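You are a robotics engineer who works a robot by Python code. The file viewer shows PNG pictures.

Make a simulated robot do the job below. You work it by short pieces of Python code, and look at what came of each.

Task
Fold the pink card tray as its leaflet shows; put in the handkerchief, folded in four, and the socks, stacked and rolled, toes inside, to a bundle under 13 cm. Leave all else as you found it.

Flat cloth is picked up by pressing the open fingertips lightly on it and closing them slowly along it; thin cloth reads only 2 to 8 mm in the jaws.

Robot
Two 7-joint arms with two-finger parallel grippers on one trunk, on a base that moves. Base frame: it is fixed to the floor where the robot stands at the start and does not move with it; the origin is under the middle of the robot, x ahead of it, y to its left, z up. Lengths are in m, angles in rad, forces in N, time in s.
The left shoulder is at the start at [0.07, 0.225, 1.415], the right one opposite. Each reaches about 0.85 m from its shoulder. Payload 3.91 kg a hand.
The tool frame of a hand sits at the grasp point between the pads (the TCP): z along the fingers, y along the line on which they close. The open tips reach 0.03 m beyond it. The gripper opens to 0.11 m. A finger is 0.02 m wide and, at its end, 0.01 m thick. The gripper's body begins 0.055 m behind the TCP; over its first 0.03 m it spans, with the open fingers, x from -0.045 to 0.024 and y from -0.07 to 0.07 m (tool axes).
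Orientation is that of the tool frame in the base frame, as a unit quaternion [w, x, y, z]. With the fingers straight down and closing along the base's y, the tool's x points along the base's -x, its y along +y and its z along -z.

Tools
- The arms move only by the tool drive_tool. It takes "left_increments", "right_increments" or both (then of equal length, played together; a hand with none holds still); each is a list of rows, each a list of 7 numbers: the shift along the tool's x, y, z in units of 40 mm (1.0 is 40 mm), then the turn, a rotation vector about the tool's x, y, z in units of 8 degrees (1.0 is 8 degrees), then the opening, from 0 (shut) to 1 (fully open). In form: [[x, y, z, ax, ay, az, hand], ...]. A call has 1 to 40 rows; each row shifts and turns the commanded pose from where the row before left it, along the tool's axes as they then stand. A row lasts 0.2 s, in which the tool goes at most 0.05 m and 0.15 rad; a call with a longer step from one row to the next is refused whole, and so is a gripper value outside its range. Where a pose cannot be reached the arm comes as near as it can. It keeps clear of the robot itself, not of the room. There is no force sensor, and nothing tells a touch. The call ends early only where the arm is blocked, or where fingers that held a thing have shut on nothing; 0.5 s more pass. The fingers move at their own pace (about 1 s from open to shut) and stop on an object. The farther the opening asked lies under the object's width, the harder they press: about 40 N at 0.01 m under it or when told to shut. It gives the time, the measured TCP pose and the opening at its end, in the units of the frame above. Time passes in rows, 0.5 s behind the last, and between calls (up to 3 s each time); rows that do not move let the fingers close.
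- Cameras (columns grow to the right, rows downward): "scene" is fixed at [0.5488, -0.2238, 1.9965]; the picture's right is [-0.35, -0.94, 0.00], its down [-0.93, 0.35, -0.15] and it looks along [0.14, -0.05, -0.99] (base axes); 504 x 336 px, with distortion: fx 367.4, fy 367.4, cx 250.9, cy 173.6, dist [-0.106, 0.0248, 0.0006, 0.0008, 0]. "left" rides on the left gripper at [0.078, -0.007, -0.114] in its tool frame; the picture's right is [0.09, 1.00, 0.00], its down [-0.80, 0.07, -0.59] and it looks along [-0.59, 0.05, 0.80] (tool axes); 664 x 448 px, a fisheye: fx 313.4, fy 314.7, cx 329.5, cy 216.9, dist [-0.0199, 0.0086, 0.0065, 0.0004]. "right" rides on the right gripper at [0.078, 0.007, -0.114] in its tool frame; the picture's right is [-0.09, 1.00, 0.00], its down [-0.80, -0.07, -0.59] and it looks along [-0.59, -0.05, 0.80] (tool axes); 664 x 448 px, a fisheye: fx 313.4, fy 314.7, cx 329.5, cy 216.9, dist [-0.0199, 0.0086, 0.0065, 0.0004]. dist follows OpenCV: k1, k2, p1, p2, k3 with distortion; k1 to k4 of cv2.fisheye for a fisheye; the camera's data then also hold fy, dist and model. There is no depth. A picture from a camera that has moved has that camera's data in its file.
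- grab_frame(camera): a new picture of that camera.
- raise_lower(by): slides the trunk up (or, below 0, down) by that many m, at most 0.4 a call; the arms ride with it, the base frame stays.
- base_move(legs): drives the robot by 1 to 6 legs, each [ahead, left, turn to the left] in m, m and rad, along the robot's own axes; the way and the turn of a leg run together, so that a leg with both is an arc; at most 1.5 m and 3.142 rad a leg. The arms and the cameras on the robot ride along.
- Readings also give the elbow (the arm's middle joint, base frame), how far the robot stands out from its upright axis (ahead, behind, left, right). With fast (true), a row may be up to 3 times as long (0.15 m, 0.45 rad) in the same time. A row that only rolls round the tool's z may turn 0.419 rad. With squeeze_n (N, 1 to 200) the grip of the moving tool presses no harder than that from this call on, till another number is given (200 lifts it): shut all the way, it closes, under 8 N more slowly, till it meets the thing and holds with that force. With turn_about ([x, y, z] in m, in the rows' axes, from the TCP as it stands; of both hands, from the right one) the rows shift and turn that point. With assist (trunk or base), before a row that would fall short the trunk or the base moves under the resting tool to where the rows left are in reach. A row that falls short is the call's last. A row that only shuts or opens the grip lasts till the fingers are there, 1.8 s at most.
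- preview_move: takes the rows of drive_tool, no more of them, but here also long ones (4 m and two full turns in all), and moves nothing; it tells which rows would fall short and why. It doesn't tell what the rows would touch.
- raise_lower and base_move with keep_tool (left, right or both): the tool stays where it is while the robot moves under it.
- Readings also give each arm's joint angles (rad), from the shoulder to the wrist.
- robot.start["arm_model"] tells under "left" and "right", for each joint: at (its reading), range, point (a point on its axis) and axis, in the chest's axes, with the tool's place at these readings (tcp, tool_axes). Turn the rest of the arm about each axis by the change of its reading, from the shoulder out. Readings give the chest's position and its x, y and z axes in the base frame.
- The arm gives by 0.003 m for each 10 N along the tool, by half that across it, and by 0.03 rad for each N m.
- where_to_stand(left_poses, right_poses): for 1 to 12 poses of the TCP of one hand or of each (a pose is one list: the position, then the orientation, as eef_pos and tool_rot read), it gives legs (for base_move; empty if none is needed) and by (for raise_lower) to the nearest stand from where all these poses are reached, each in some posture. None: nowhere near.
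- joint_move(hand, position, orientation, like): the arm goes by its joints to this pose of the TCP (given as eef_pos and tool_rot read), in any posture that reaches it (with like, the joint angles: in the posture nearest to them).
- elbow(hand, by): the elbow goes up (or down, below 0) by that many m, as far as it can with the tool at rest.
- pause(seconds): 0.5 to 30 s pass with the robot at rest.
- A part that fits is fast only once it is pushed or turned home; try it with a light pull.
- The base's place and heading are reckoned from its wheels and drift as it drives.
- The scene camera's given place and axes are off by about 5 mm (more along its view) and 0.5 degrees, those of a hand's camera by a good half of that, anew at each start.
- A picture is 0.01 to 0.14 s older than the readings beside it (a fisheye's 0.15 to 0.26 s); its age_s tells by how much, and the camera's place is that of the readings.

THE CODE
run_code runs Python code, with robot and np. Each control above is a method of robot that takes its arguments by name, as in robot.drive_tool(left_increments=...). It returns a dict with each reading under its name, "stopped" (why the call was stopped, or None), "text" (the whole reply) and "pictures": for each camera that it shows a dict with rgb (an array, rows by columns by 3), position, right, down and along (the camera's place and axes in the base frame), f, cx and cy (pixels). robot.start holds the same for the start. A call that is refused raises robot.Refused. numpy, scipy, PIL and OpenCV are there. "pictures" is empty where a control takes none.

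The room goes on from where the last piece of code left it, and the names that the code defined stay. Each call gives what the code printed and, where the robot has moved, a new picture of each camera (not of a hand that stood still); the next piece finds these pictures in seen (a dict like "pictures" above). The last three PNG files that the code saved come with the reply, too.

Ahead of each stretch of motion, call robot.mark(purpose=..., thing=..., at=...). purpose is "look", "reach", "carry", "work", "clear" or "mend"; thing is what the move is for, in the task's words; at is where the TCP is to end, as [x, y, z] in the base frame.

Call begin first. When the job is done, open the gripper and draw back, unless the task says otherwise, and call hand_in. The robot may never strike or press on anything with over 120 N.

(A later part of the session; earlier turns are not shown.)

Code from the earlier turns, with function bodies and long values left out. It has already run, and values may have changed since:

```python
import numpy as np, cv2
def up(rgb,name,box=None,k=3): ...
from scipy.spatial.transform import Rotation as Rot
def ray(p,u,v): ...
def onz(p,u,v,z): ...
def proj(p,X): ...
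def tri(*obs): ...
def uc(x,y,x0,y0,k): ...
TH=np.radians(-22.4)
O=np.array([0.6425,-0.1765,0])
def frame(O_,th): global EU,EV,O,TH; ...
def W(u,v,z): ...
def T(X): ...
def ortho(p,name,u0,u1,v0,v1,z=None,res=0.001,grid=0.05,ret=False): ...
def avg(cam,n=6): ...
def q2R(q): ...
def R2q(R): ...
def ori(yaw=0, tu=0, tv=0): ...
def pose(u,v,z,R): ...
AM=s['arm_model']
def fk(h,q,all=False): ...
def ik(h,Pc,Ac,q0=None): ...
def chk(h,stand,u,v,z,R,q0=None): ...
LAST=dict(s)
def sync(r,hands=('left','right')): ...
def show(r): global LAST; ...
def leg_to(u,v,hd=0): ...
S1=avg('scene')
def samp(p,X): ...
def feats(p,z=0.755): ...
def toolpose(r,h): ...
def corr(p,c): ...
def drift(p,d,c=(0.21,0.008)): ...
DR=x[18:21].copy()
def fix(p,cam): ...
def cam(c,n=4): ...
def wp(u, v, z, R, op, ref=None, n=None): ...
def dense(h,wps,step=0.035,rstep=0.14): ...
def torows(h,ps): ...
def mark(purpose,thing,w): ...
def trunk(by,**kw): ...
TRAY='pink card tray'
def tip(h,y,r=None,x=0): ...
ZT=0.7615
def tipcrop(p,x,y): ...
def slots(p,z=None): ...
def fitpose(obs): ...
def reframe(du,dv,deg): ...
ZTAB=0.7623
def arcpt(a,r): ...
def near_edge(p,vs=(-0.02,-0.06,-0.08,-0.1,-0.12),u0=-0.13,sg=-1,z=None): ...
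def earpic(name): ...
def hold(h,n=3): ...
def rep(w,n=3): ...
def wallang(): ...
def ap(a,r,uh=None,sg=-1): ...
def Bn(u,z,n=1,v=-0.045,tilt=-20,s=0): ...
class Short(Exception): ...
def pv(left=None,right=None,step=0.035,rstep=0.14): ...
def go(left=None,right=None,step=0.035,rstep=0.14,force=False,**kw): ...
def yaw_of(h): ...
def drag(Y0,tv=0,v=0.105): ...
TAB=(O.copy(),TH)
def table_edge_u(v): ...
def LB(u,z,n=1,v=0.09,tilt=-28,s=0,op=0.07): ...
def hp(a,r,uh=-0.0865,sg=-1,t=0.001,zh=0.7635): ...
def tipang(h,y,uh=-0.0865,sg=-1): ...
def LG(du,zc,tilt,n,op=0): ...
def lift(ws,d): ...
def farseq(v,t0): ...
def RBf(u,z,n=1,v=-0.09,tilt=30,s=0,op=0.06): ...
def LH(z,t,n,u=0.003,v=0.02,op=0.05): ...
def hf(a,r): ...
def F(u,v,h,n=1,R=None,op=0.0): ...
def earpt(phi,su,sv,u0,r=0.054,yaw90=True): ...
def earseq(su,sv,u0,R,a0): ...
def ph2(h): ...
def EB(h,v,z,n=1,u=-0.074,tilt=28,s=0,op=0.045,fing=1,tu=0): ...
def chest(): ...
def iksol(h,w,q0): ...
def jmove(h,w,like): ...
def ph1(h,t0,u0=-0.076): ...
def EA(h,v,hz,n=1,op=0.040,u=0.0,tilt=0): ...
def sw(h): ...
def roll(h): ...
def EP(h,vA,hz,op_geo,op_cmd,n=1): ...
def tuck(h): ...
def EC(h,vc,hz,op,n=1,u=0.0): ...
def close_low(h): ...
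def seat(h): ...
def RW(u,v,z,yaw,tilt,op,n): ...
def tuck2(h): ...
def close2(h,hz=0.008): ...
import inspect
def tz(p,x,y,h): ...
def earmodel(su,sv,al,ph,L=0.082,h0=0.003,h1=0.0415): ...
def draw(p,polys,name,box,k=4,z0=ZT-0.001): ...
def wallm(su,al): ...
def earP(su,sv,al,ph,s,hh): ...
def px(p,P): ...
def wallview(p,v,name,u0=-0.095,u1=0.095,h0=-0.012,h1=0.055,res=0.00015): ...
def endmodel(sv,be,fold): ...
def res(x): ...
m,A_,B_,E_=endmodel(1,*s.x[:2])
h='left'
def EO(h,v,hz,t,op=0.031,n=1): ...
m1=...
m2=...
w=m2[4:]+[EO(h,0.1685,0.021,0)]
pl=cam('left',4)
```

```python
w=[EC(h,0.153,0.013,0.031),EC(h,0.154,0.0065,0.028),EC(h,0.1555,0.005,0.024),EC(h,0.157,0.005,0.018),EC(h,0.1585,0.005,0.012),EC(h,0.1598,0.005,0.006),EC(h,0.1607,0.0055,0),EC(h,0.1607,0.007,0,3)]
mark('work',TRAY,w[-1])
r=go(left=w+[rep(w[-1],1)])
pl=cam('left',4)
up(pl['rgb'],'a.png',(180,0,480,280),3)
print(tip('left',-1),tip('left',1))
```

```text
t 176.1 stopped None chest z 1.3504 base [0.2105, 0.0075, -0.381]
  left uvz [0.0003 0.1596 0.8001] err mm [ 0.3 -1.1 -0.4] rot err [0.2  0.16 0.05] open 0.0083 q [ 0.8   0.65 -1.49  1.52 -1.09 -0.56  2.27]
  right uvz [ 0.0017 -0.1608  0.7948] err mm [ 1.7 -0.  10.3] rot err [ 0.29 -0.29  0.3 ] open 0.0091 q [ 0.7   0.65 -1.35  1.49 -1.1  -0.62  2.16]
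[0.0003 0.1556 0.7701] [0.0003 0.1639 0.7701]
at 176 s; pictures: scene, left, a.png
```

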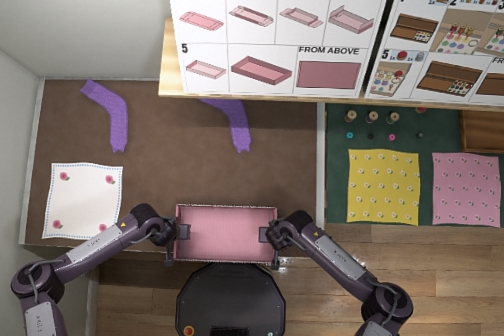

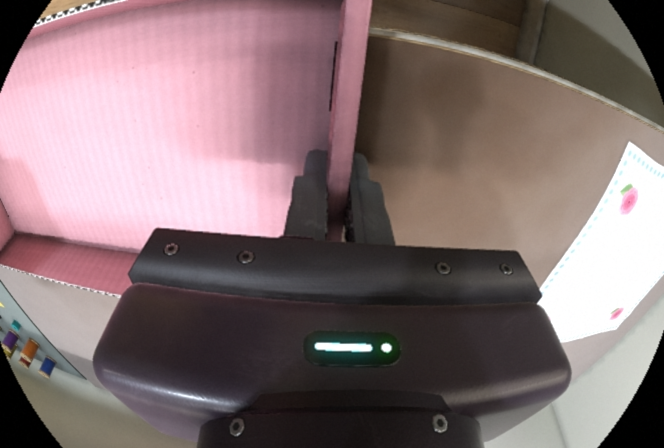

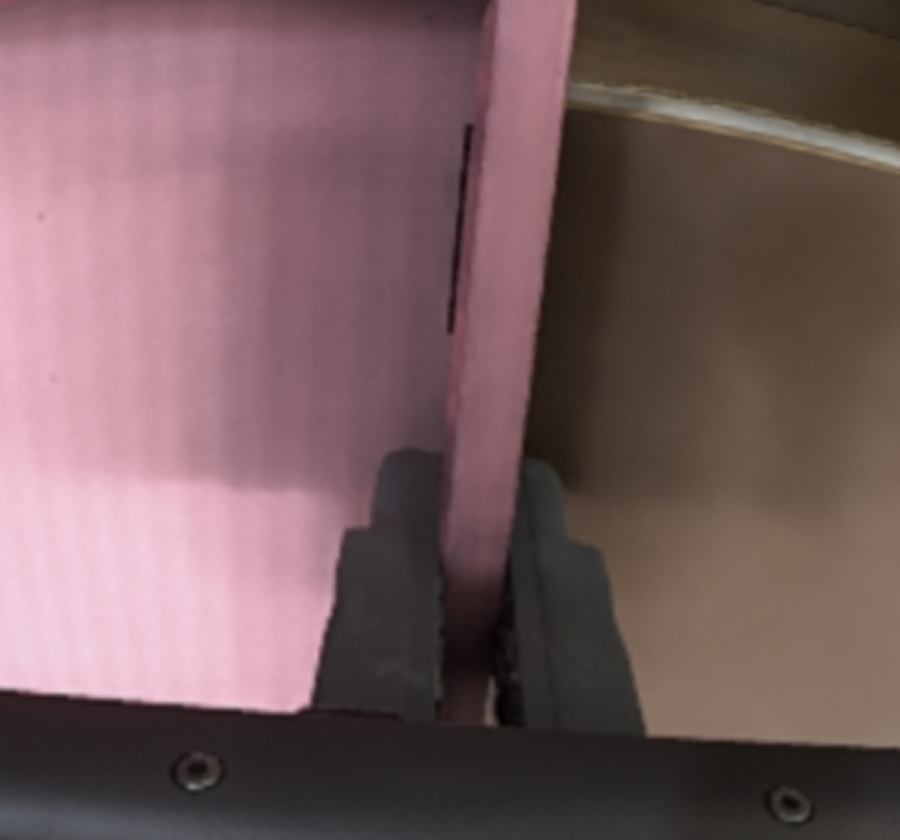

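```python
p0=pl
w=[EC(h,0.160,0.003,0,1),EC(h,0.160,-0.009,0,3)]
mark('work',TRAY,w[-1])
r=go(left=w+[rep(w[-1],2)],right=[EC('right',0.1608,0.0,0,3,u=0.001)],squeeze_n=16)
pl=cam('left',4)
up(pl['rgb'],'a.png',(180,0,480,280),3)
print(tip('left',-1),tip('left',1))
```

```text
t 177.4 stopped None chest z 1.3505 base [0.2106, 0.0076, -0.381]
  left uvz [0.0011 0.1597 0.7949] err mm [ 1.1 -0.3 10.4] rot err [-0.34 -0.06  0.05] open 0.0091 q [ 0.79  0.65 -1.49  1.5  -1.06 -0.56  2.25]
  right uvz [ 0.0015 -0.1608  0.7949] err mm [0.5 0.  1.4] rot err [ 0.29 -0.29  0.3 ] open 0.0091 q [ 0.69  0.65 -1.35  1.49 -1.1  -0.62  2.16]
[0.0011 0.155  0.7649] [0.0011 0.1641 0.7649]
at 177 s; pictures: scene, left, a.png
```

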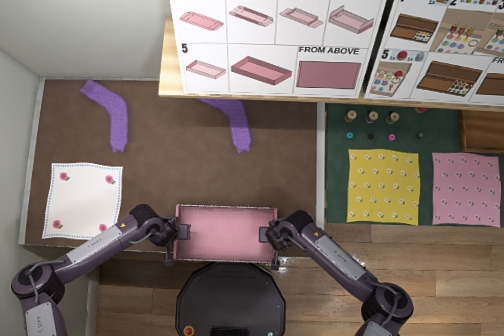

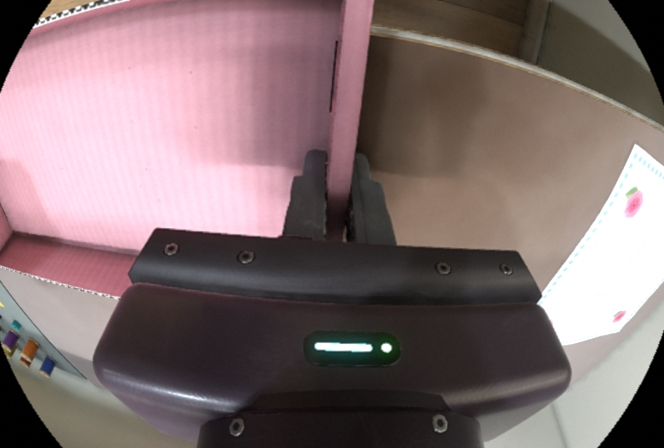

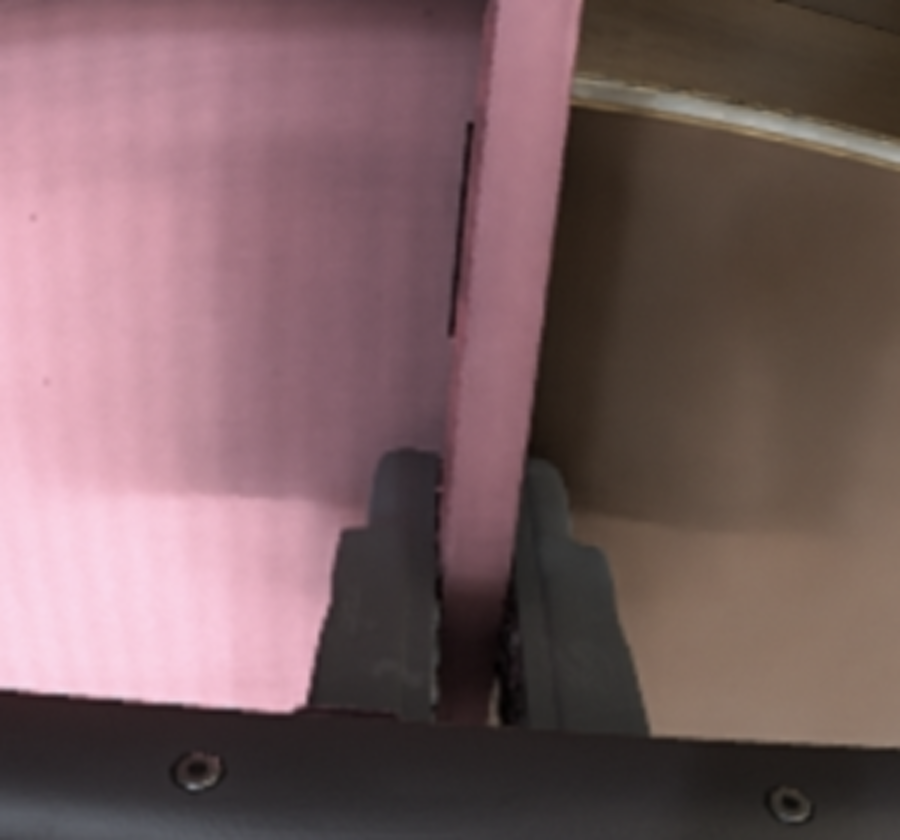

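```python
CF=(O.copy(),TH);frame(*TAB);c=T(CF[0]);print('tray centre in TAB',c,np.degrees(CF[1]-TAB[1]));frame(*CF)
du=0.102-c[0]
def both(hz,u,op=0,n=1): return EC('left',0.1598,hz,op,n,u=u+0.001),EC('right',0.1608,hz,op,n,u=u+0.001)
seq=[both(0.0015,0,0,2),both(0.006,du*0.15),both(0.008,du*0.5),both(0.006,du*0.87),both(0.001,du),both(0.001,du,0,2)]
mark('carry',TRAY,seq[-1][0])
r=go(left=[a for a,b in seq],right=[b for a,b in seq])
reframe(du,0,0)
seq=[both(0.0025,0,0.02,1),both(0.0025,0,0.02,4)]
mark('clear',TRAY,seq[-1][0])
r=go(left=[a for a,b in seq],right=[b for a,b in seq],squeeze_n=200)
pl=cam('left',4);pr=cam('right',4)
up(pl['rgb'],'a.png',(180,0,480,280),3);up(pr['rgb'],'b.png',(180,0,480,280),3)
```

```text
tray centre in TAB [0.0448 0.0061 0.    ] 0.2799999999999985
t 179.1 stopped None chest z 1.3496 base [0.2105, 0.0075, -0.381]
  left uvz [0.059  0.1599 0.7949] err mm [0.8 0.1 0.4] rot err [-0.11 -0.02 -0.06] open 0.0091 q [ 0.85  0.55 -1.46  1.3  -1.1  -0.49  2.16]
  right uvz [ 0.058  -0.1607  0.795 ] err mm [-0.2  0.1  0.5] rot err [ 0.16 -0.2   0.19] open 0.0091 q [ 0.78  0.56 -1.35  1.29 -1.12 -0.55  2.09]
t 181.0 stopped None chest z 1.3495 base [0.2105, 0.0075, -0.381]
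  left uvz [0.0009 0.1596 0.7957] err mm [-0.1 -0.2 -0.3] rot err [-0.13  0.09 -0.06] open 0.02 q [ 0.85  0.56 -1.46  1.31 -1.1  -0.49  2.16]
  right uvz [-0.0012 -0.1618  0.7959] err mm [-2.2 -1.  -0.1] rot err [-0.09 -0.13  0.19] open 0.02 q [ 0.78  0.56 -1.35  1.31 -1.13 -0.56  2.1 ]
at 181 s; pictures: scene, right, left, a.png, b.png
```

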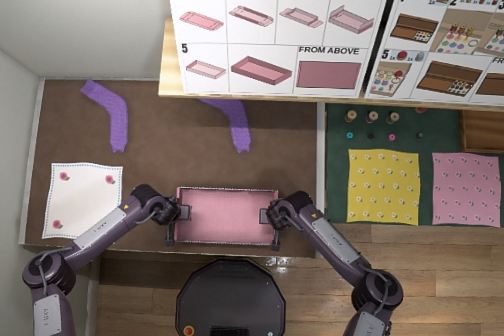

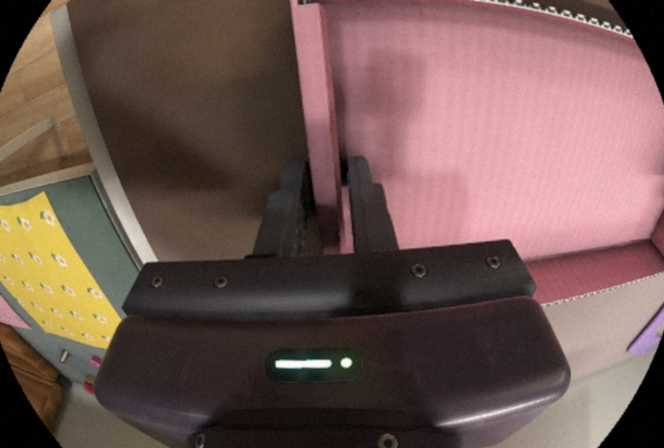

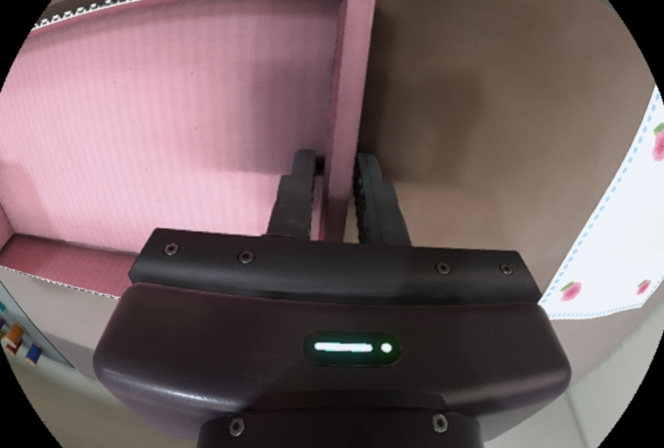

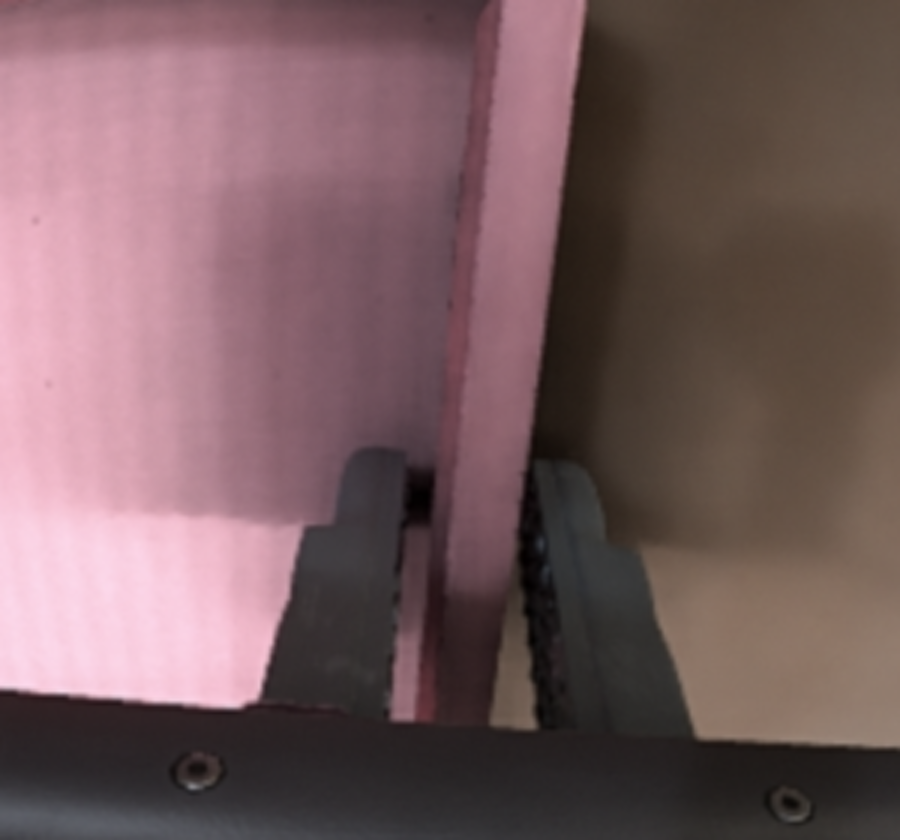

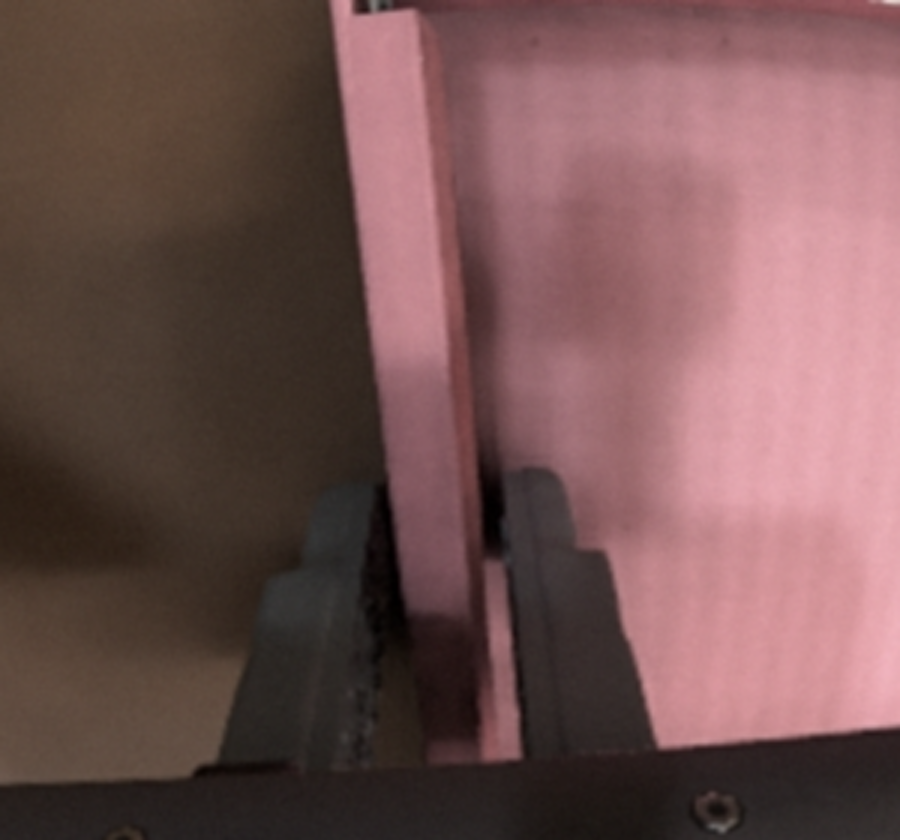

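```python
def seat2(h): return [EC(h,0.1605,0.028,0.02),EC(h,0.162,0.051,0.02),EC(h,0.1705,0.053,0.02),EC(h,0.1705,0.045,0.02),EC(h,0.1705,0.037,0.02),EC(h,0.1705,0.037,0.02,2)]
a,b=seat2('left'),seat2('right')
mark('work',TRAY,a[-1])
r=go(left=a,right=b)
print('tops mm',(tip('left',-1)[2]-0.7635)*1000,(tip('right',1)[2]-0.7635)*1000)
ps=cam('scene',10)
CF=(O.copy(),TH);frame(*TAB)
ortho(ps,'a.png',-0.06,0.62,-0.32,0.76,res=0.0008,grid=0.05)
frame(*CF)
```

```text
t 182.7 stopped None chest z 1.3505 base [0.2104, 0.0076, -0.381]
  left uvz [-0.0002  0.1693  0.8376] err mm [-0.2 -1.2  7.1] rot err [-0.45 -0.09 -0.17] open 0.02 q [ 0.9   0.63 -1.42  1.43 -1.2  -0.48  2.23]
  right uvz [-0.0016 -0.1704  0.838 ] err mm [-1.6  0.1  7.5] rot err [ 0.4  -0.27  0.19] open 0.02 q [ 0.81  0.62 -1.29  1.42 -1.24 -0.55  2.17]
tops mm 44.17951514957596 44.57115574636106
at 183 s; pictures: scene, right, left, a.png
```

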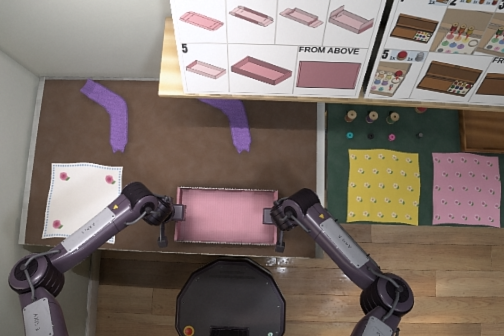

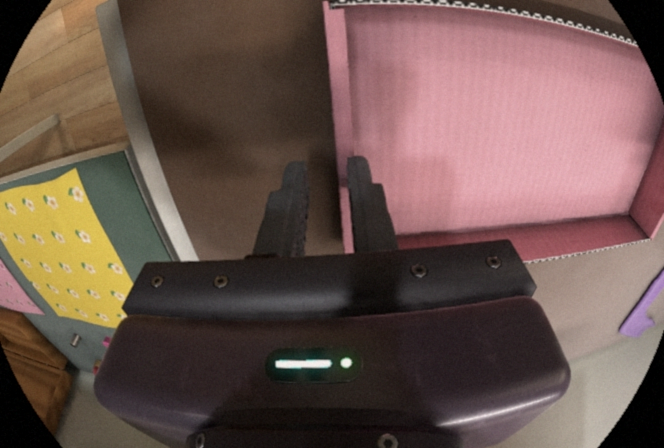

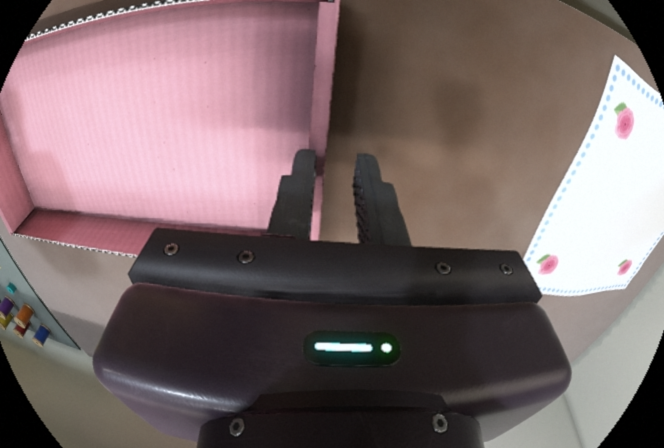

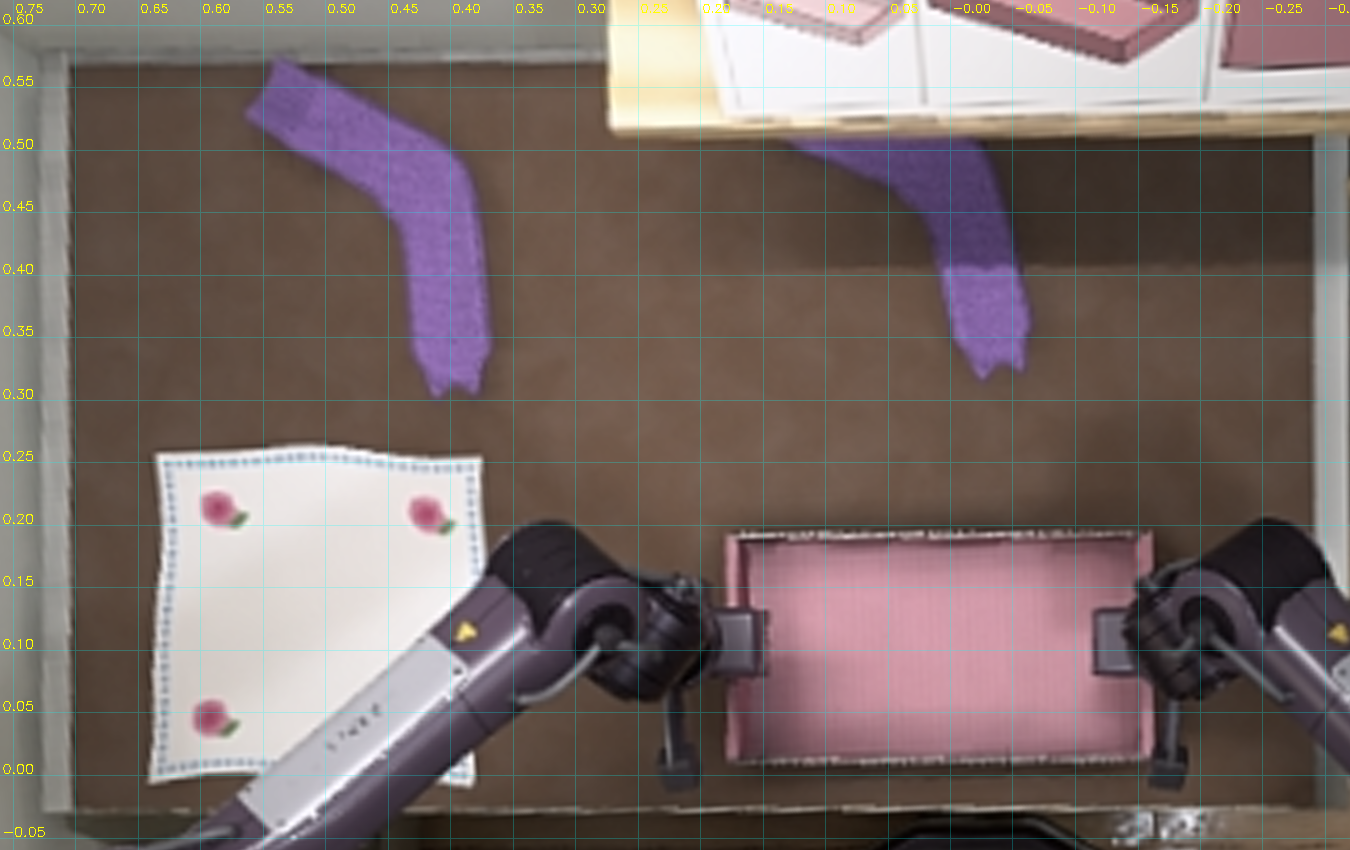

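```python
TRAYF=(O.copy(),TH);frame(*TAB)
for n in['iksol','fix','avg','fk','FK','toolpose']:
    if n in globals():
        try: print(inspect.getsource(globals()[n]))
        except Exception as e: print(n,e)
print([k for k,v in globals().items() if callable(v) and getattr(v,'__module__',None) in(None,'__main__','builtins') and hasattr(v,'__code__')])
print(T(ps['position']))
m=robot.start['arm_model']['left'];print({k:np.round(v,3).tolist() for k,v in m.items()})
ortho(S1,'a.png',-0.05,0.32,0.33,0.70,res=0.0004,grid=0.02)
pl=cam('left',6);ortho(pl,'b.png',-0.05,0.32,0.33,0.70,z=ZT-0.002,res=0.0004,grid=0.02)
```

```text
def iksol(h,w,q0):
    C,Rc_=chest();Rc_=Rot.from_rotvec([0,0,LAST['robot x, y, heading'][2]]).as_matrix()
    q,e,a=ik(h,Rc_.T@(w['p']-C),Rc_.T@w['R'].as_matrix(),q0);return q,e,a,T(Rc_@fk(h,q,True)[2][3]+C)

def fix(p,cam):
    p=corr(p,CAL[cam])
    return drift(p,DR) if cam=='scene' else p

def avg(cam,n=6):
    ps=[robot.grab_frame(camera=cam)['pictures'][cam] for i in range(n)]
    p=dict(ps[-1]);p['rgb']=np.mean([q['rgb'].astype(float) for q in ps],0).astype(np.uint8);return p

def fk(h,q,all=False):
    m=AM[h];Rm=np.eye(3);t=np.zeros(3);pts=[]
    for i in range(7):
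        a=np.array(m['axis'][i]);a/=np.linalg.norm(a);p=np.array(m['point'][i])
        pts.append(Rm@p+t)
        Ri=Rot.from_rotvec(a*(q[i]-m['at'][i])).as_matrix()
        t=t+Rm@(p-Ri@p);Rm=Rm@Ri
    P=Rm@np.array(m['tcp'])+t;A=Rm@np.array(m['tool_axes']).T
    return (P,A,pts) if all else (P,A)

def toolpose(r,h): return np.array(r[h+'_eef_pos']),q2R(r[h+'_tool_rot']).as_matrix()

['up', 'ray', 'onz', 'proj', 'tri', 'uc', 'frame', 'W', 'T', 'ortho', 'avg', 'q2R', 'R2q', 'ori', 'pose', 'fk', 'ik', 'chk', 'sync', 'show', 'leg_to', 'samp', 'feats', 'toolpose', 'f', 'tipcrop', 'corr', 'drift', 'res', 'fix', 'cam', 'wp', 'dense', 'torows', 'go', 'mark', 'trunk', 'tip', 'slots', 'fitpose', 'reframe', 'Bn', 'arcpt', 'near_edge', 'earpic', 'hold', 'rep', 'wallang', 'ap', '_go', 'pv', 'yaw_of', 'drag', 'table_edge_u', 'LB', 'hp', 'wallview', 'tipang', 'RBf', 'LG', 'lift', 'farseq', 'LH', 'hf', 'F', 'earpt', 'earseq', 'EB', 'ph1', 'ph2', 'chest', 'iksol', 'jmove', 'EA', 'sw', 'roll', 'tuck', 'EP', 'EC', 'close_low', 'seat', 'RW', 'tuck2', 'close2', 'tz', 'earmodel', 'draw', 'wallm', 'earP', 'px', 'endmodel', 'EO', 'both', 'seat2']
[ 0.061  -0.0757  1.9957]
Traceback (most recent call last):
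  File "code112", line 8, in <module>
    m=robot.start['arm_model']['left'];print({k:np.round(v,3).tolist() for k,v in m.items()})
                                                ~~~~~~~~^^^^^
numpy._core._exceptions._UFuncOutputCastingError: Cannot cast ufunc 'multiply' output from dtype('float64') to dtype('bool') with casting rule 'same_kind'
at 183 s; pictures: none, as the robot has not moved
```

```python
m=robot.start['arm_model']['left'];print({k:np.round(np.array(v,float),3).tolist() for k,v in m.items()});print(robot.start['arm_model']['right']['range'],DR)
ortho(S1,'a.png',-0.05,0.32,0.33,0.70,res=0.0004,grid=0.02)
pl=cam('left',6);ortho(pl,'b.png',-0.05,0.32,0.33,0.70,z=ZT-0.002,res=0.0004,grid=0.02)
ortho(ps,'c.png',-0.05,0.32,0.33,0.70,z=ZT-0.002,res=0.0004,grid=0.02)
```

```text
{'at': [0.013, 0.01, -0.391, 1.634, 0.186, -1.641, 0.206], 'range': [[-1.152, 2.967], [-0.401, 2.566], [-2.566, 2.566], [0.035, 2.513], [-1.466, 1.466], [-2.007, 2.007], [-3.002, 3.002]], 'point': [[0.066, 0.156, 0.0], [0.066, 0.226, 0.0], [0.067, 0.227, -0.09], [0.089, 0.221, -0.3], [0.353, 0.112, -0.298], [0.426, 0.097, -0.293], [0.427, 0.097, -0.348]], 'axis': [[0.0, -1.0, 0.001], [1.0, 0.0, 0.016], [-0.016, -0.009, 1.0], [-0.381, -0.924, -0.014], [-0.074, 0.015, 0.997], [-0.204, -0.979, -0.0], [-0.005, 0.001, 1.0]], 'slides': [0.0, 0.0, 0.0, 0.0, 0.0, 0.0, 0.0], 'tcp': [0.427, 0.097, -0.483], 'tool_axes': [[-1.0, -0.0, -0.005], [-0.0, 1.0, -0.001], [0.005, -0.001, -1.0]]}
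[[-1.15192, 2.96706], [-0.40143, 2.56563], [-2.56563, 2.56563], [0.03491, 2.51327], [-1.46608, 1.46608], [-2.00713, 2.00713], [-3.00197, 3.00197]] [-0.0009  0.0007  0.0069]
at 183 s; pictures: a.png, b.png, c.png
```

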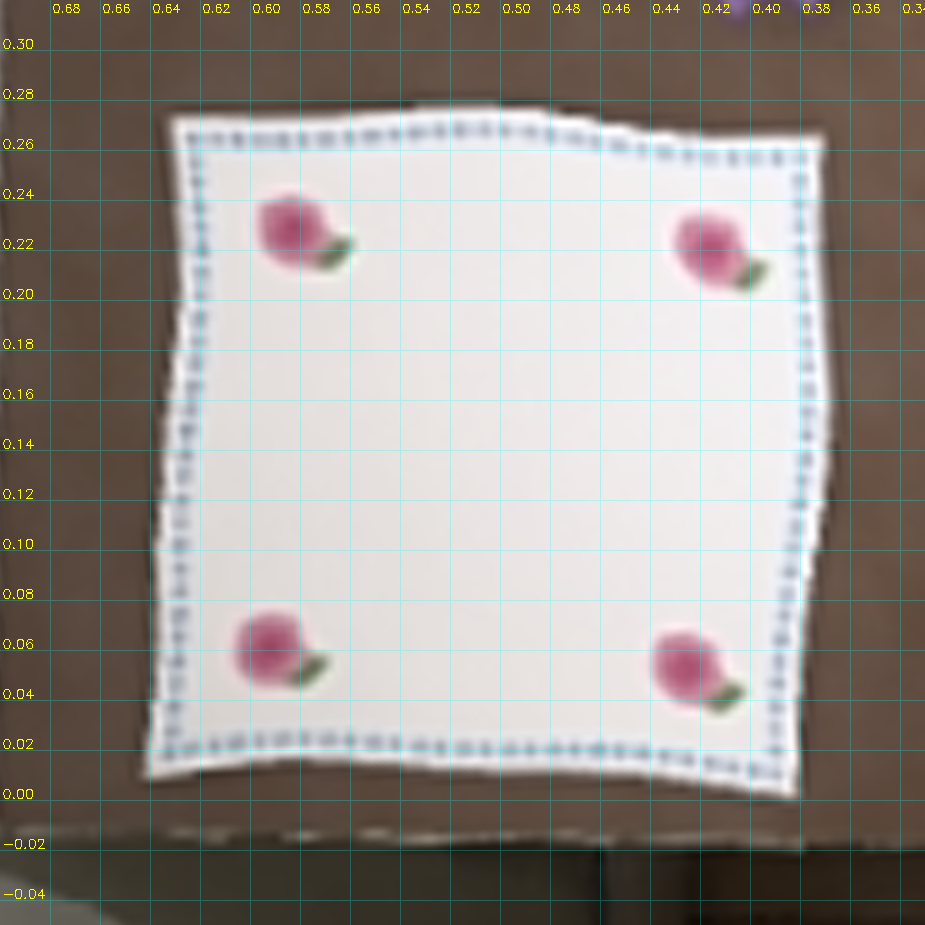

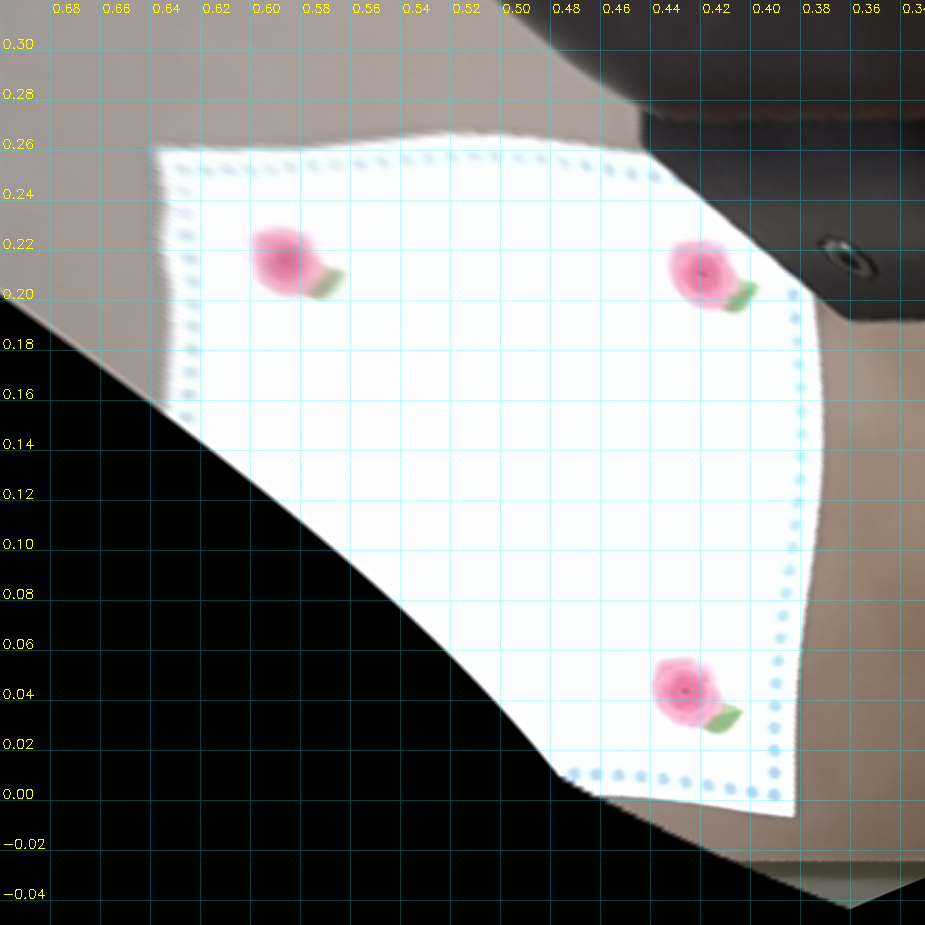

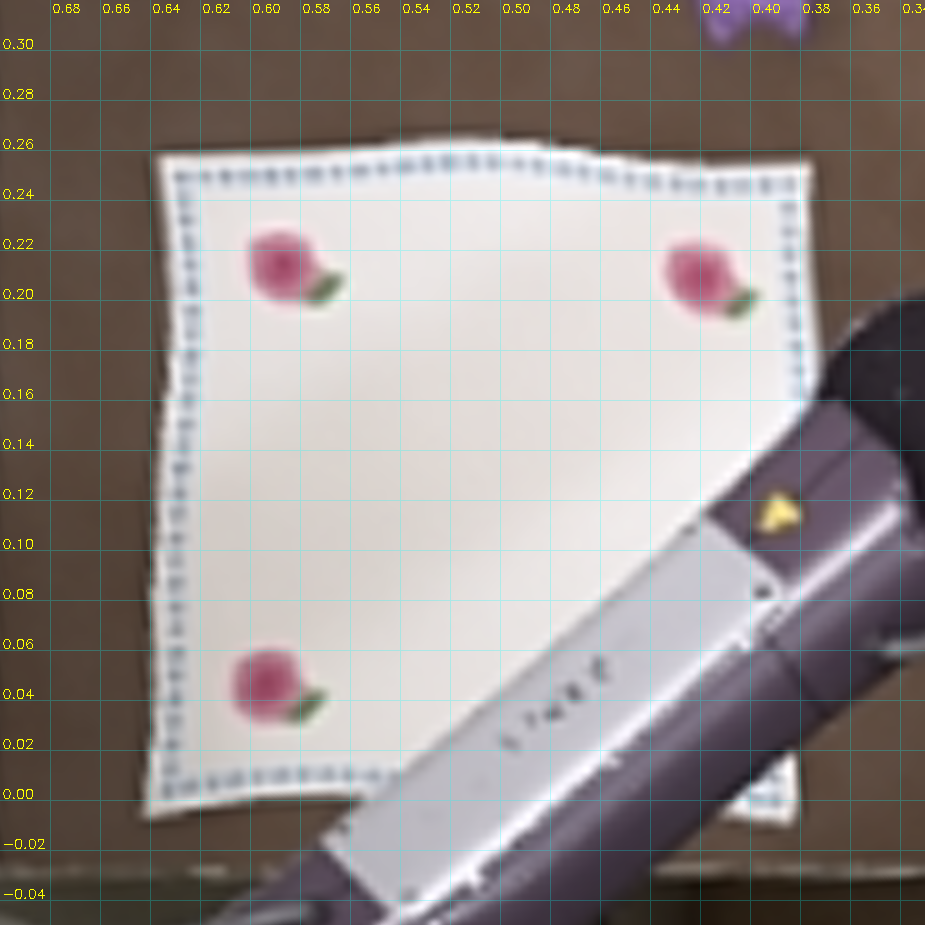

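```python
def hik(h,w,q0,base,cz):
    Rc_=Rot.from_rotvec([0,0,TH+np.radians(base[2])]).as_matrix();C=W(base[0],base[1],cz)+Rc_@np.array([-0.002,-0.004,0])
    q,e,a=ik(h,Rc_.T@(w['p']-C),Rc_.T@w['R'].as_matrix(),q0);return q,e,a,T(Rc_@fk(h,q,True)[2][3]+C)
def P(u,v,hz,yaw=0,tu=0,tv=0,op=0.0,n=1): return wp(u,v,ZTAB+hz,ori(yaw,tu,tv),op,ref=[0,0,0.03],n=n)
def chain(h,ws,q0,base,cz):
    q=np.array(q0,float);prev=None
    for w in ws:
        if prev is not None:
            for t in(0.25,0.5,0.75):
                q=hik(h,dict(p=prev['p']+(w['p']-prev['p'])*t,R=prev['R']*Rot.from_rotvec((prev['R'].inv()*w['R']).as_rotvec()*t)),q,base,cz)[0]
        q,e,a,el=hik(h,w,q,base,cz);prev=w
        print('  ',h,np.round(T(w['p']),3),np.round(q,2),'err %.1f mm %.1f deg'%(e*1e3,np.degrees(a)),'elbow',np.round(el,2))
    return q
print('wall',[np.round(T(onz(ps,x,y,0)),3) for x,y in[(99,255),(90,325)]],'shelf',[(z,np.round(T(onz(ps,163,19,z)),3),np.round(T(onz(ps,158,95,z)),3)) for z in(1.0,1.05,1.1,1.15)])
Ls=[P(0.128,0.605,0.06,-90,0,-12),P(0.128,0.605,0.0,-90,0,-12),P(0.128,0.6,0.16,-90,0,-12),P(0.21,0.435,0.14,-90,0,-12),P(0.07,0.435,0.012,-90,-40,-12),P(0.185,0.34,0.0,180,10,0),P(0.185,0.34,0.19,180,10,0),P(0.152,0.14,0.13,180,10,0),P(0.152,0.0,0.015,180,10,-35)]
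Rs=[P(0.128,0.405,0.06,90,0,-12),P(0.128,0.405,0.0,90,0,-12),P(0.128,0.4,0.16,90,0,-12),P(0.21,0.235,0.14,90,0,-12),P(0.07,0.235,0.012,90,-40,-12),P(0.085,0.34,0.0,0,-20,0),P(0.085,0.34,0.19,0,-20,0),P(0.052,0.14,0.13,0,-20,0),P(0.052,0.0,0.015,0,-20,-35)]
print(ori(-90).apply([1,0,0])@EV)
for base,cz in[((-0.335,0.19,0),1.27),((-0.335,0.19,0),1.33)]:
    print(base,cz)
    chain('left',Ls,[0.5,0.4,-0.2,1.3,-0.2,-1.5,2.0],base,cz);chain('right',Rs,[0.8,0.3,-1.2,1.3,-1.1,-0.6,2.2],base,cz)
```

```text
wall [array([-0.119,  0.742,  0.   ]), array([-0.493,  0.764,  0.   ])] shelf [(1.0, array([0.67 , 0.213, 1.   ]), array([0.428, 0.205, 1.   ])), (1.05, array([0.639, 0.198, 1.05 ]), array([0.409, 0.191, 1.05 ])), (1.1, array([0.609, 0.184, 1.1  ]), array([0.391, 0.177, 1.1  ])), (1.15, array([0.578, 0.169, 1.15 ]), array([0.373, 0.163, 1.15 ]))]
1.0000000000000002
(-0.335, 0.19, 0) 1.27
   left [0.128 0.599 0.852] [ 0.3   0.06  0.2   1.42  1.46 -1.39  2.99] err 21.5 mm 7.9 deg elbow [-0.16  0.43  0.99]
   left [0.128 0.599 0.792] [ 0.39 -0.01  0.28  1.21  1.46 -1.25  2.99] err 0.0 mm 0.0 deg elbow [-0.14  0.41  1.  ]
   left [0.128 0.594 0.952] [ 0.21  0.34  0.07  1.67  1.46 -1.81  2.99] err 44.3 mm 20.4 deg elbow [-0.19  0.51  1.  ]
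   left [0.21  0.429 0.932] [ 0.58 -0.39  0.27  1.34  1.46 -0.91  2.99] err 51.1 mm 16.5 deg elbow [-0.1   0.3   1.05]
   left [0.051 0.429 0.797] [-0.1  -0.39  0.07  1.99  1.45 -1.15  2.99] err 47.7 mm 24.2 deg elbow [-0.28  0.3   0.99]
   left [0.19  0.34  0.792] [ 0.53 -0.1  -0.31  0.95  1.   -1.72  2.44] err 0.0 mm 0.0 deg elbow [-0.1   0.38  1.02]
   left [0.19  0.34  0.982] [ 0.44  0.01 -0.25  1.58  0.38 -2.    2.99] err 31.8 mm 12.3 deg elbow [-0.12  0.41  1.01]
   left [0.157 0.14  0.922] [ 0.62 -0.27 -0.69  1.12  0.87 -2.    2.99] err 11.4 mm 2.4 deg elbow [-0.09  0.32  1.05]
   left [ 0.156 -0.017  0.802] [ 0.59 -0.39 -1.15  0.85  0.97 -1.76  2.99] err 110.0 mm 24.5 deg elbow [-0.11  0.28  1.05]
   right [0.128 0.399 0.852] [ 0.98 -0.39 -1.07  0.58 -1.19 -0.71  0.6 ] err 3.4 mm 1.3 deg elbow [-0.04  0.09  1.13]
   right [0.128 0.399 0.792] [ 0.74 -0.39 -0.81  0.58 -0.84 -0.98  0.09] err 6.9 mm 2.3 deg elbow [-0.08  0.09  1.08]
   right [0.128 0.394 0.952] [ 1.52 -0.35 -1.75  0.87 -1.22  0.13  1.25] err 0.0 mm 0.0 deg elbow [0.   0.08 1.25]
   right [0.21  0.229 0.932] [ 1.6   0.06 -1.93  1.1  -1.07  0.28  1.11] err 0.0 mm 0.0 deg elbow [ 0.03 -0.04  1.27]
   right [0.051 0.229 0.797] [ 1.17  0.25 -2.16  1.77 -0.32 -1.1   0.91] err 0.0 mm 0.0 deg elbow [-0.   -0.1   1.15]
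   right [0.075 0.34  0.79 ] [ 0.44 -0.12 -1.16  1.25 -0.2  -1.38  1.37] err 0.0 mm 0.0 deg elbow [-0.14  0.01  1.01]
   right [0.075 0.34  0.98 ] [ 0.48 -0.2  -1.03  1.63  0.03 -1.87  1.01] err 0.0 mm 0.0 deg elbow [-0.13  0.04  1.02]
   right [0.042 0.14  0.92 ] [ 0.04  0.33 -0.78  2.16  0.07 -1.72  0.76] err 0.0 mm 0.0 deg elbow [-0.24 -0.12  0.98]
   right [ 0.044 -0.017  0.8  ] [-0.26  0.62 -0.01  1.78 -1.11 -0.32  1.27] err 0.0 mm 0.0 deg elbow [-0.31 -0.21  1.03]
(-0.335, 0.19, 0) 1.33
   left [0.128 0.599 0.852] [ 0.6  -0.25  0.76  1.23  1.39 -0.82  2.7 ] err 0.0 mm 0.0 deg elbow [-0.09  0.35  1.1 ]
   left [0.128 0.599 0.792] [ 0.85 -0.32  1.36  1.12  1.05 -0.4   2.6 ] err 0.0 mm 0.0 deg elbow [-0.05  0.34  1.14]
   left [0.128 0.594 0.952] [ 1.09 -0.39  1.28  1.44  1.46 -0.33  2.21] err 9.9 mm 2.2 deg elbow [-0.02  0.32  1.2 ]
   left [0.21  0.429 0.932] [ 1.23 -0.39  1.37  0.72  1.46 -0.05  2.87] err 25.7 mm 7.8 deg elbow [-0.    0.32  1.24]
   left [0.051 0.429 0.797] [-0.04 -0.39  0.18  1.81  1.37 -1.17  2.99] err 62.0 mm 31.2 deg elbow [-0.26  0.3   1.05]
   left [0.19  0.34  0.792] [ 0.56 -0.2  -0.07  0.73  0.83 -1.44  2.5 ] err 0.0 mm 0.0 deg elbow [-0.1   0.35  1.09]
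   left [0.19  0.34  0.982] [ 0.45  0.01 -0.27  1.44  0.4  -2.    2.99] err 13.6 mm 4.6 deg elbow [-0.12  0.41  1.07]
   left [0.157 0.14  0.922] [ 0.63 -0.33 -0.67  0.9   1.09 -1.88  2.77] err 0.0 mm 0.0 deg elbow [-0.09  0.3   1.11]
   left [ 0.156 -0.017  0.802] [ 0.47 -0.39 -1.04  0.82  0.89 -1.54  2.99] err 120.6 mm 28.0 deg elbow [-0.14  0.28  1.09]
   right [0.128 0.399 0.852] [ 0.74 -0.39 -0.81  0.58 -0.84 -0.97  0.09] err 6.9 mm 2.3 deg elbow [-0.08  0.09  1.14]
   right [0.128 0.399 0.792] [ 0.65 -0.39 -0.82  0.51 -0.59 -0.89 -0.15] err 16.6 mm 4.3 deg elbow [-0.09  0.09  1.12]
   right [0.128 0.394 0.952] [ 1.14 -0.39 -1.24  0.62 -1.31 -0.49  0.82] err 0.0 mm 0.0 deg elbow [-0.02  0.09  1.22]
   right [0.21  0.229 0.932] [ 1.41  0.03 -1.84  0.95 -1.09  0.15  0.96] err 0.0 mm 0.0 deg elbow [ 0.02 -0.03  1.28]
   right [0.051 0.229 0.797] [ 0.98  0.25 -2.17  1.57  0.04 -1.04  0.55] err 0.0 mm 0.0 deg elbow [-0.03 -0.1   1.16]
   right [0.075 0.34  0.79 ] [ 0.4  -0.17 -1.2   1.04  0.04 -1.21  1.17] err 0.0 mm 0.0 deg elbow [-0.15  0.03  1.06]
   right [0.075 0.34  0.98 ] [ 0.43 -0.15 -1.06  1.55 -0.02 -1.72  1.09] err 0.0 mm 0.0 deg elbow [-0.14  0.03  1.07]
   right [0.042 0.14  0.92 ] [ 0.01  0.36 -0.79  2.04 -0.03 -1.55  0.88] err 0.0 mm 0.0 deg elbow [-0.25 -0.13  1.05]
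   right [ 0.044 -0.017  0.8  ] [-0.23  0.46  0.02  1.56 -1.09 -0.37  1.01] err 0.0 mm 0.0 deg elbow [-0.31 -0.17  1.06]
at 183 s; pictures: none, as the robot has not moved
```

```python
RG=np.array(AM['left']['range'])
def chain2(h,ws,q0,base,cz,sub=2):
    q=np.array(q0,float);prev=None;out=[]
    for w in ws:
        if prev is not None:
            for t in np.arange(1,sub)/sub:
                q=hik(h,dict(p=prev['p']+(w['p']-prev['p'])*t,R=prev['R']*Rot.from_rotvec((prev['R'].inv()*w['R']).as_rotvec()*t)),q,base,cz)[0]
        q,e,a,el=hik(h,w,q,base,cz);prev=w
        out.append((q,e+a*0.1,el,np.minimum(q-RG[:,0],RG[:,1]-q).min()))
    return out
def summ(o): return 'err %.1f margin %.2f elbow v %.2f'%(max(x[1] for x in o)*1e3,min(x[3] for x in o),max(x[2][1] for x in o))+' q0 '+str(np.round(o[0][0],2))
Ls=[P(0.128,0.605,0.06,-90,0,-10),P(0.128,0.605,0.0,-90,0,-10),P(0.128,0.6,0.16,-90,0,-10),P(0.21,0.435,0.14,-90,0,-10),P(0.07,0.435,0.012,-90,-35,-10)]
Rs=[P(0.128,0.405,0.06,90,0,-10),P(0.128,0.405,0.0,90,0,-10),P(0.128,0.4,0.16,90,0,-10),P(0.21,0.235,0.14,90,0,-10),P(0.07,0.235,0.012,90,-35,-10)]
for base,cz in[((-0.335,0.19,0),1.27),((-0.335,0.19,15),1.3),((-0.335,0.15,25),1.3),((-0.335,0.25,10),1.33)]:
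    print(base,cz)
    for q0 in([0.5,0.4,-0.2,1.3,-0.2,-1.5,-2.0],[0.6,0.7,-0.6,1.4,-0.8,-1.0,-1.0],[0.8,0.9,-1.2,1.4,-1.2,-0.6,0.3]):
        print('   L',summ(chain2('left',Ls,q0,base,cz)))
    for q0 in([0.8,0.3,-1.2,1.3,-1.1,-0.6,0.7],):
        print('   R',summ(chain2('right',Rs,q0,base,cz)))
```

```text
(-0.335, 0.19, 0) 1.27
   L err 1.6 margin 0.01 elbow v 0.54 q0 [ 0.12  0.21  0.25  1.62  0.01 -1.74 -1.86]
   L err 0.0 margin 0.10 elbow v 0.67 q0 [ 1.02  1.05 -1.31  1.42 -1.37 -0.39  0.32]
   L err 0.0 margin 0.13 elbow v 0.67 q0 [ 1.2   1.06 -1.58  1.44 -1.29 -0.3   0.38]
   R err 15.2 margin 0.01 elbow v 0.10 q0 [ 0.98 -0.39 -1.07  0.59 -1.2  -0.74  0.61]
(-0.335, 0.19, 15) 1.3
   L err 0.0 margin 0.13 elbow v 0.52 q0 [ 0.35  0.15 -0.1   1.32 -0.02 -1.62 -1.76]
   L err 0.0 margin 0.10 elbow v 0.58 q0 [ 0.43  0.17  0.02  1.2  -0.87 -1.6  -1.04]
   L err 0.0 margin 0.19 elbow v 0.64 q0 [ 1.21  0.58 -1.6   1.07 -1.27 -0.32  0.21]
   R err 0.0 margin 0.24 elbow v 0.11 q0 [ 1.03 -0.05 -1.31  0.87 -1.23 -0.49  0.97]
(-0.335, 0.15, 25) 1.3
   L err 0.0 margin 0.21 elbow v 0.49 q0 [ 0.56  0.07 -0.22  1.03 -0.08 -1.53 -1.77]
   L err 0.0 margin 0.18 elbow v 0.56 q0 [ 0.78  0.19 -0.36  0.78 -1.06 -1.32 -0.81]
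   L err 0.0 margin 0.09 elbow v 0.61 q0 [ 1.19  0.27 -1.43  0.63 -1.27 -0.41 -0.14]
   R err 0.0 margin 0.24 elbow v 0.09 q0 [ 1.03  0.08 -1.28  0.94 -1.23 -0.49  1.08]
(-0.335, 0.25, 10) 1.33
   L err 0.0 margin 0.15 elbow v 0.60 q0 [ 0.23  0.15 -0.14  1.39  0.04 -1.59 -1.69]
   L err 0.0 margin 0.12 elbow v 0.63 q0 [ 0.31  0.17 -0.02  1.29 -0.85 -1.57 -0.93]
   L err 0.0 margin 0.21 elbow v 0.69 q0 [ 1.11  0.61 -1.55  1.17 -1.26 -0.41  0.35]
   R err 0.0 margin 0.26 elbow v 0.12 q0 [ 0.95  0.01 -1.3   0.94 -1.19 -0.52  0.85]
at 183 s; pictures: none, as the robot has not moved
```

```python
Ls=[P(0.127,0.605,0.06,-90),P(0.127,0.605,0.0,-90),P(0.135,0.59,0.16,-90),P(0.21,0.435,0.14,-90),P(0.07,0.435,0.012,-90,-35),P(0.05,0.4,0.07,-45,-25),P(0.085,0.34,0.0,0,-12),P(0.085,0.34,0.20,0,-12),P(0.052,0.0,0.2,0,-12),P(0.052,-0.02,0.13,0,-12),P(0.052,0.115,0.015,0,-12,35)]
Rs=[P(0.125,0.402,0.06,90),P(0.125,0.402,0.0,90),P(0.133,0.387,0.16,90),P(0.21,0.232,0.14,90),P(0.07,0.232,0.012,90,-35),P(0.12,0.25,0.09,135,-10),P(0.185,0.34,0.0,180,12),P(0.185,0.34,0.20,180,12),P(0.152,0.0,0.2,180,12),P(0.152,-0.02,0.13,180,12),P(0.152,0.115,0.015,180,12,35)]
base,cz=(-0.335,0.18,15),1.29
chain('left',Ls,[1.2,0.58,-1.6,1.07,-1.27,-0.32,0.2],base,cz);chain('right',Rs,[1.03,-0.05,-1.31,0.87,-1.23,-0.49,0.97],base,cz)
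x,y,th=LAST['robot x, y, heading'];print(T([x,y,0]),np.degrees(th-TH))
```

```text
left [0.127 0.605 0.852] [ 1.32  0.64 -1.75  1.04 -1.19 -0.02  0.16] err 0.0 mm 0.0 deg elbow [-0.14  0.63  1.22]
   left [0.127 0.605 0.792] [ 1.23  0.53 -1.83  0.87 -1.06  0.04  0.12] err 0.0 mm 0.0 deg elbow [-0.12  0.61  1.2 ]
   left [0.135 0.59  0.952] [ 1.69  0.65 -2.05  1.27 -1.21  0.21  0.38] err 0.0 mm 0.0 deg elbow [-0.13  0.64  1.31]
   left [0.21  0.435 0.932] [ 1.61  0.16 -2.08  0.97 -1.17  0.31  0.59] err 0.0 mm 0.0 deg elbow [-0.05  0.52  1.29]
   left [0.053 0.435 0.799] [ 0.99  0.88 -1.91  1.84 -0.13 -0.75  0.11] err 0.0 mm 0.0 deg elbow [-0.22  0.67  1.17]
   left [0.037 0.4   0.859] [ 0.77  0.84 -1.35  1.98 -0.89 -0.87  1.19] err 0.0 mm 0.0 deg elbow [-0.24  0.65  1.14]
   left [0.079 0.34  0.792] [ 0.72  0.42 -1.23  1.47 -1.12 -0.84  1.96] err 0.0 mm 0.0 deg elbow [-0.17  0.56  1.08]
   left [0.079 0.34  0.992] [ 1.73  0.44 -1.88  1.9  -1.22 -0.14  2.76] err 0.0 mm 0.0 deg elbow [-0.09  0.59  1.33]
   left [0.046 0.    0.992] [ 1.34 -0.39 -1.53  1.31 -1.43 -0.44  2.93] err 23.8 mm 9.2 deg elbow [-0.04  0.35  1.23]
   left [ 0.046 -0.02   0.922] [ 0.35 -0.39 -1.22  1.32 -0.04 -1.6   1.03] err 17.9 mm 5.2 deg elbow [-0.2   0.31  1.04]
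   left [0.047 0.132 0.801] [ 0.13 -0.01 -0.63  1.4  -0.92 -0.84  1.22] err 0.0 mm 0.0 deg elbow [-0.27  0.41  1.  ]
   right [0.125 0.402 0.852] [ 1.1  -0.3  -1.26  0.49 -1.34 -0.59  0.91] err 0.0 mm 0.0 deg elbow [0.   0.15 1.17]
   right [0.125 0.402 0.792] [ 0.77 -0.3  -0.69  0.53 -0.85 -1.19  0.2 ] err 0.0 mm 0.0 deg elbow [-0.04  0.13  1.1 ]
   right [0.133 0.387 0.952] [ 0.88 -0.39 -0.22  0.66 -1.46 -1.64  0.59] err 28.4 mm 1.3 deg elbow [-0.03  0.15  1.13]
   right [0.21  0.232 0.932] [ 0.43 -0.12 -0.27  1.44  0.03 -1.89 -1.05] err 0.0 mm 0.0 deg elbow [-0.09  0.05  1.03]
   right [0.053 0.232 0.799] [ 0.47  0.46 -1.59  1.73  0.69 -1.38 -0.43] err 0.0 mm 0.0 deg elbow [-0.06 -0.1   1.04]
   right [0.115 0.25  0.882] [ 0.14  0.05 -0.55  1.73 -0.04 -1.71 -1.5 ] err 0.0 mm 0.0 deg elbow [-0.15 -0.01  1.  ]
   right [0.191 0.34  0.792] [ 0.85 -0.31 -0.18  0.32 -0.32 -1.38 -2.22] err 0.0 mm 0.0 deg elbow [-0.02  0.13  1.12]
   right [0.191 0.34  0.992] [ 1.19 -0.35  0.42  0.22 -1.46 -2.   -1.16] err 7.4 mm 1.7 deg elbow [0.02 0.14 1.2 ]
   right [0.158 0.    0.992] [ 1.14  0.29  0.52  0.04 -1.46 -2.   -1.74] err 136.6 mm 11.6 deg elbow [ 0.07 -0.05  1.19]
   right [ 0.158 -0.02   0.922] [ 1.04  0.32  0.55  0.04 -1.46 -2.   -1.79] err 92.1 mm 17.1 deg elbow [ 0.06 -0.06  1.16]
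   right [0.157 0.132 0.801] [ 1.   -0.15 -0.71  0.04 -1.46 -1.42 -1.15] err 5.3 mm 1.4 deg elbow [0.02 0.1  1.15]
[-0.3381  0.01    0.    ] 0.06666317323913665
at 183 s; pictures: none, as the robot has not moved
```

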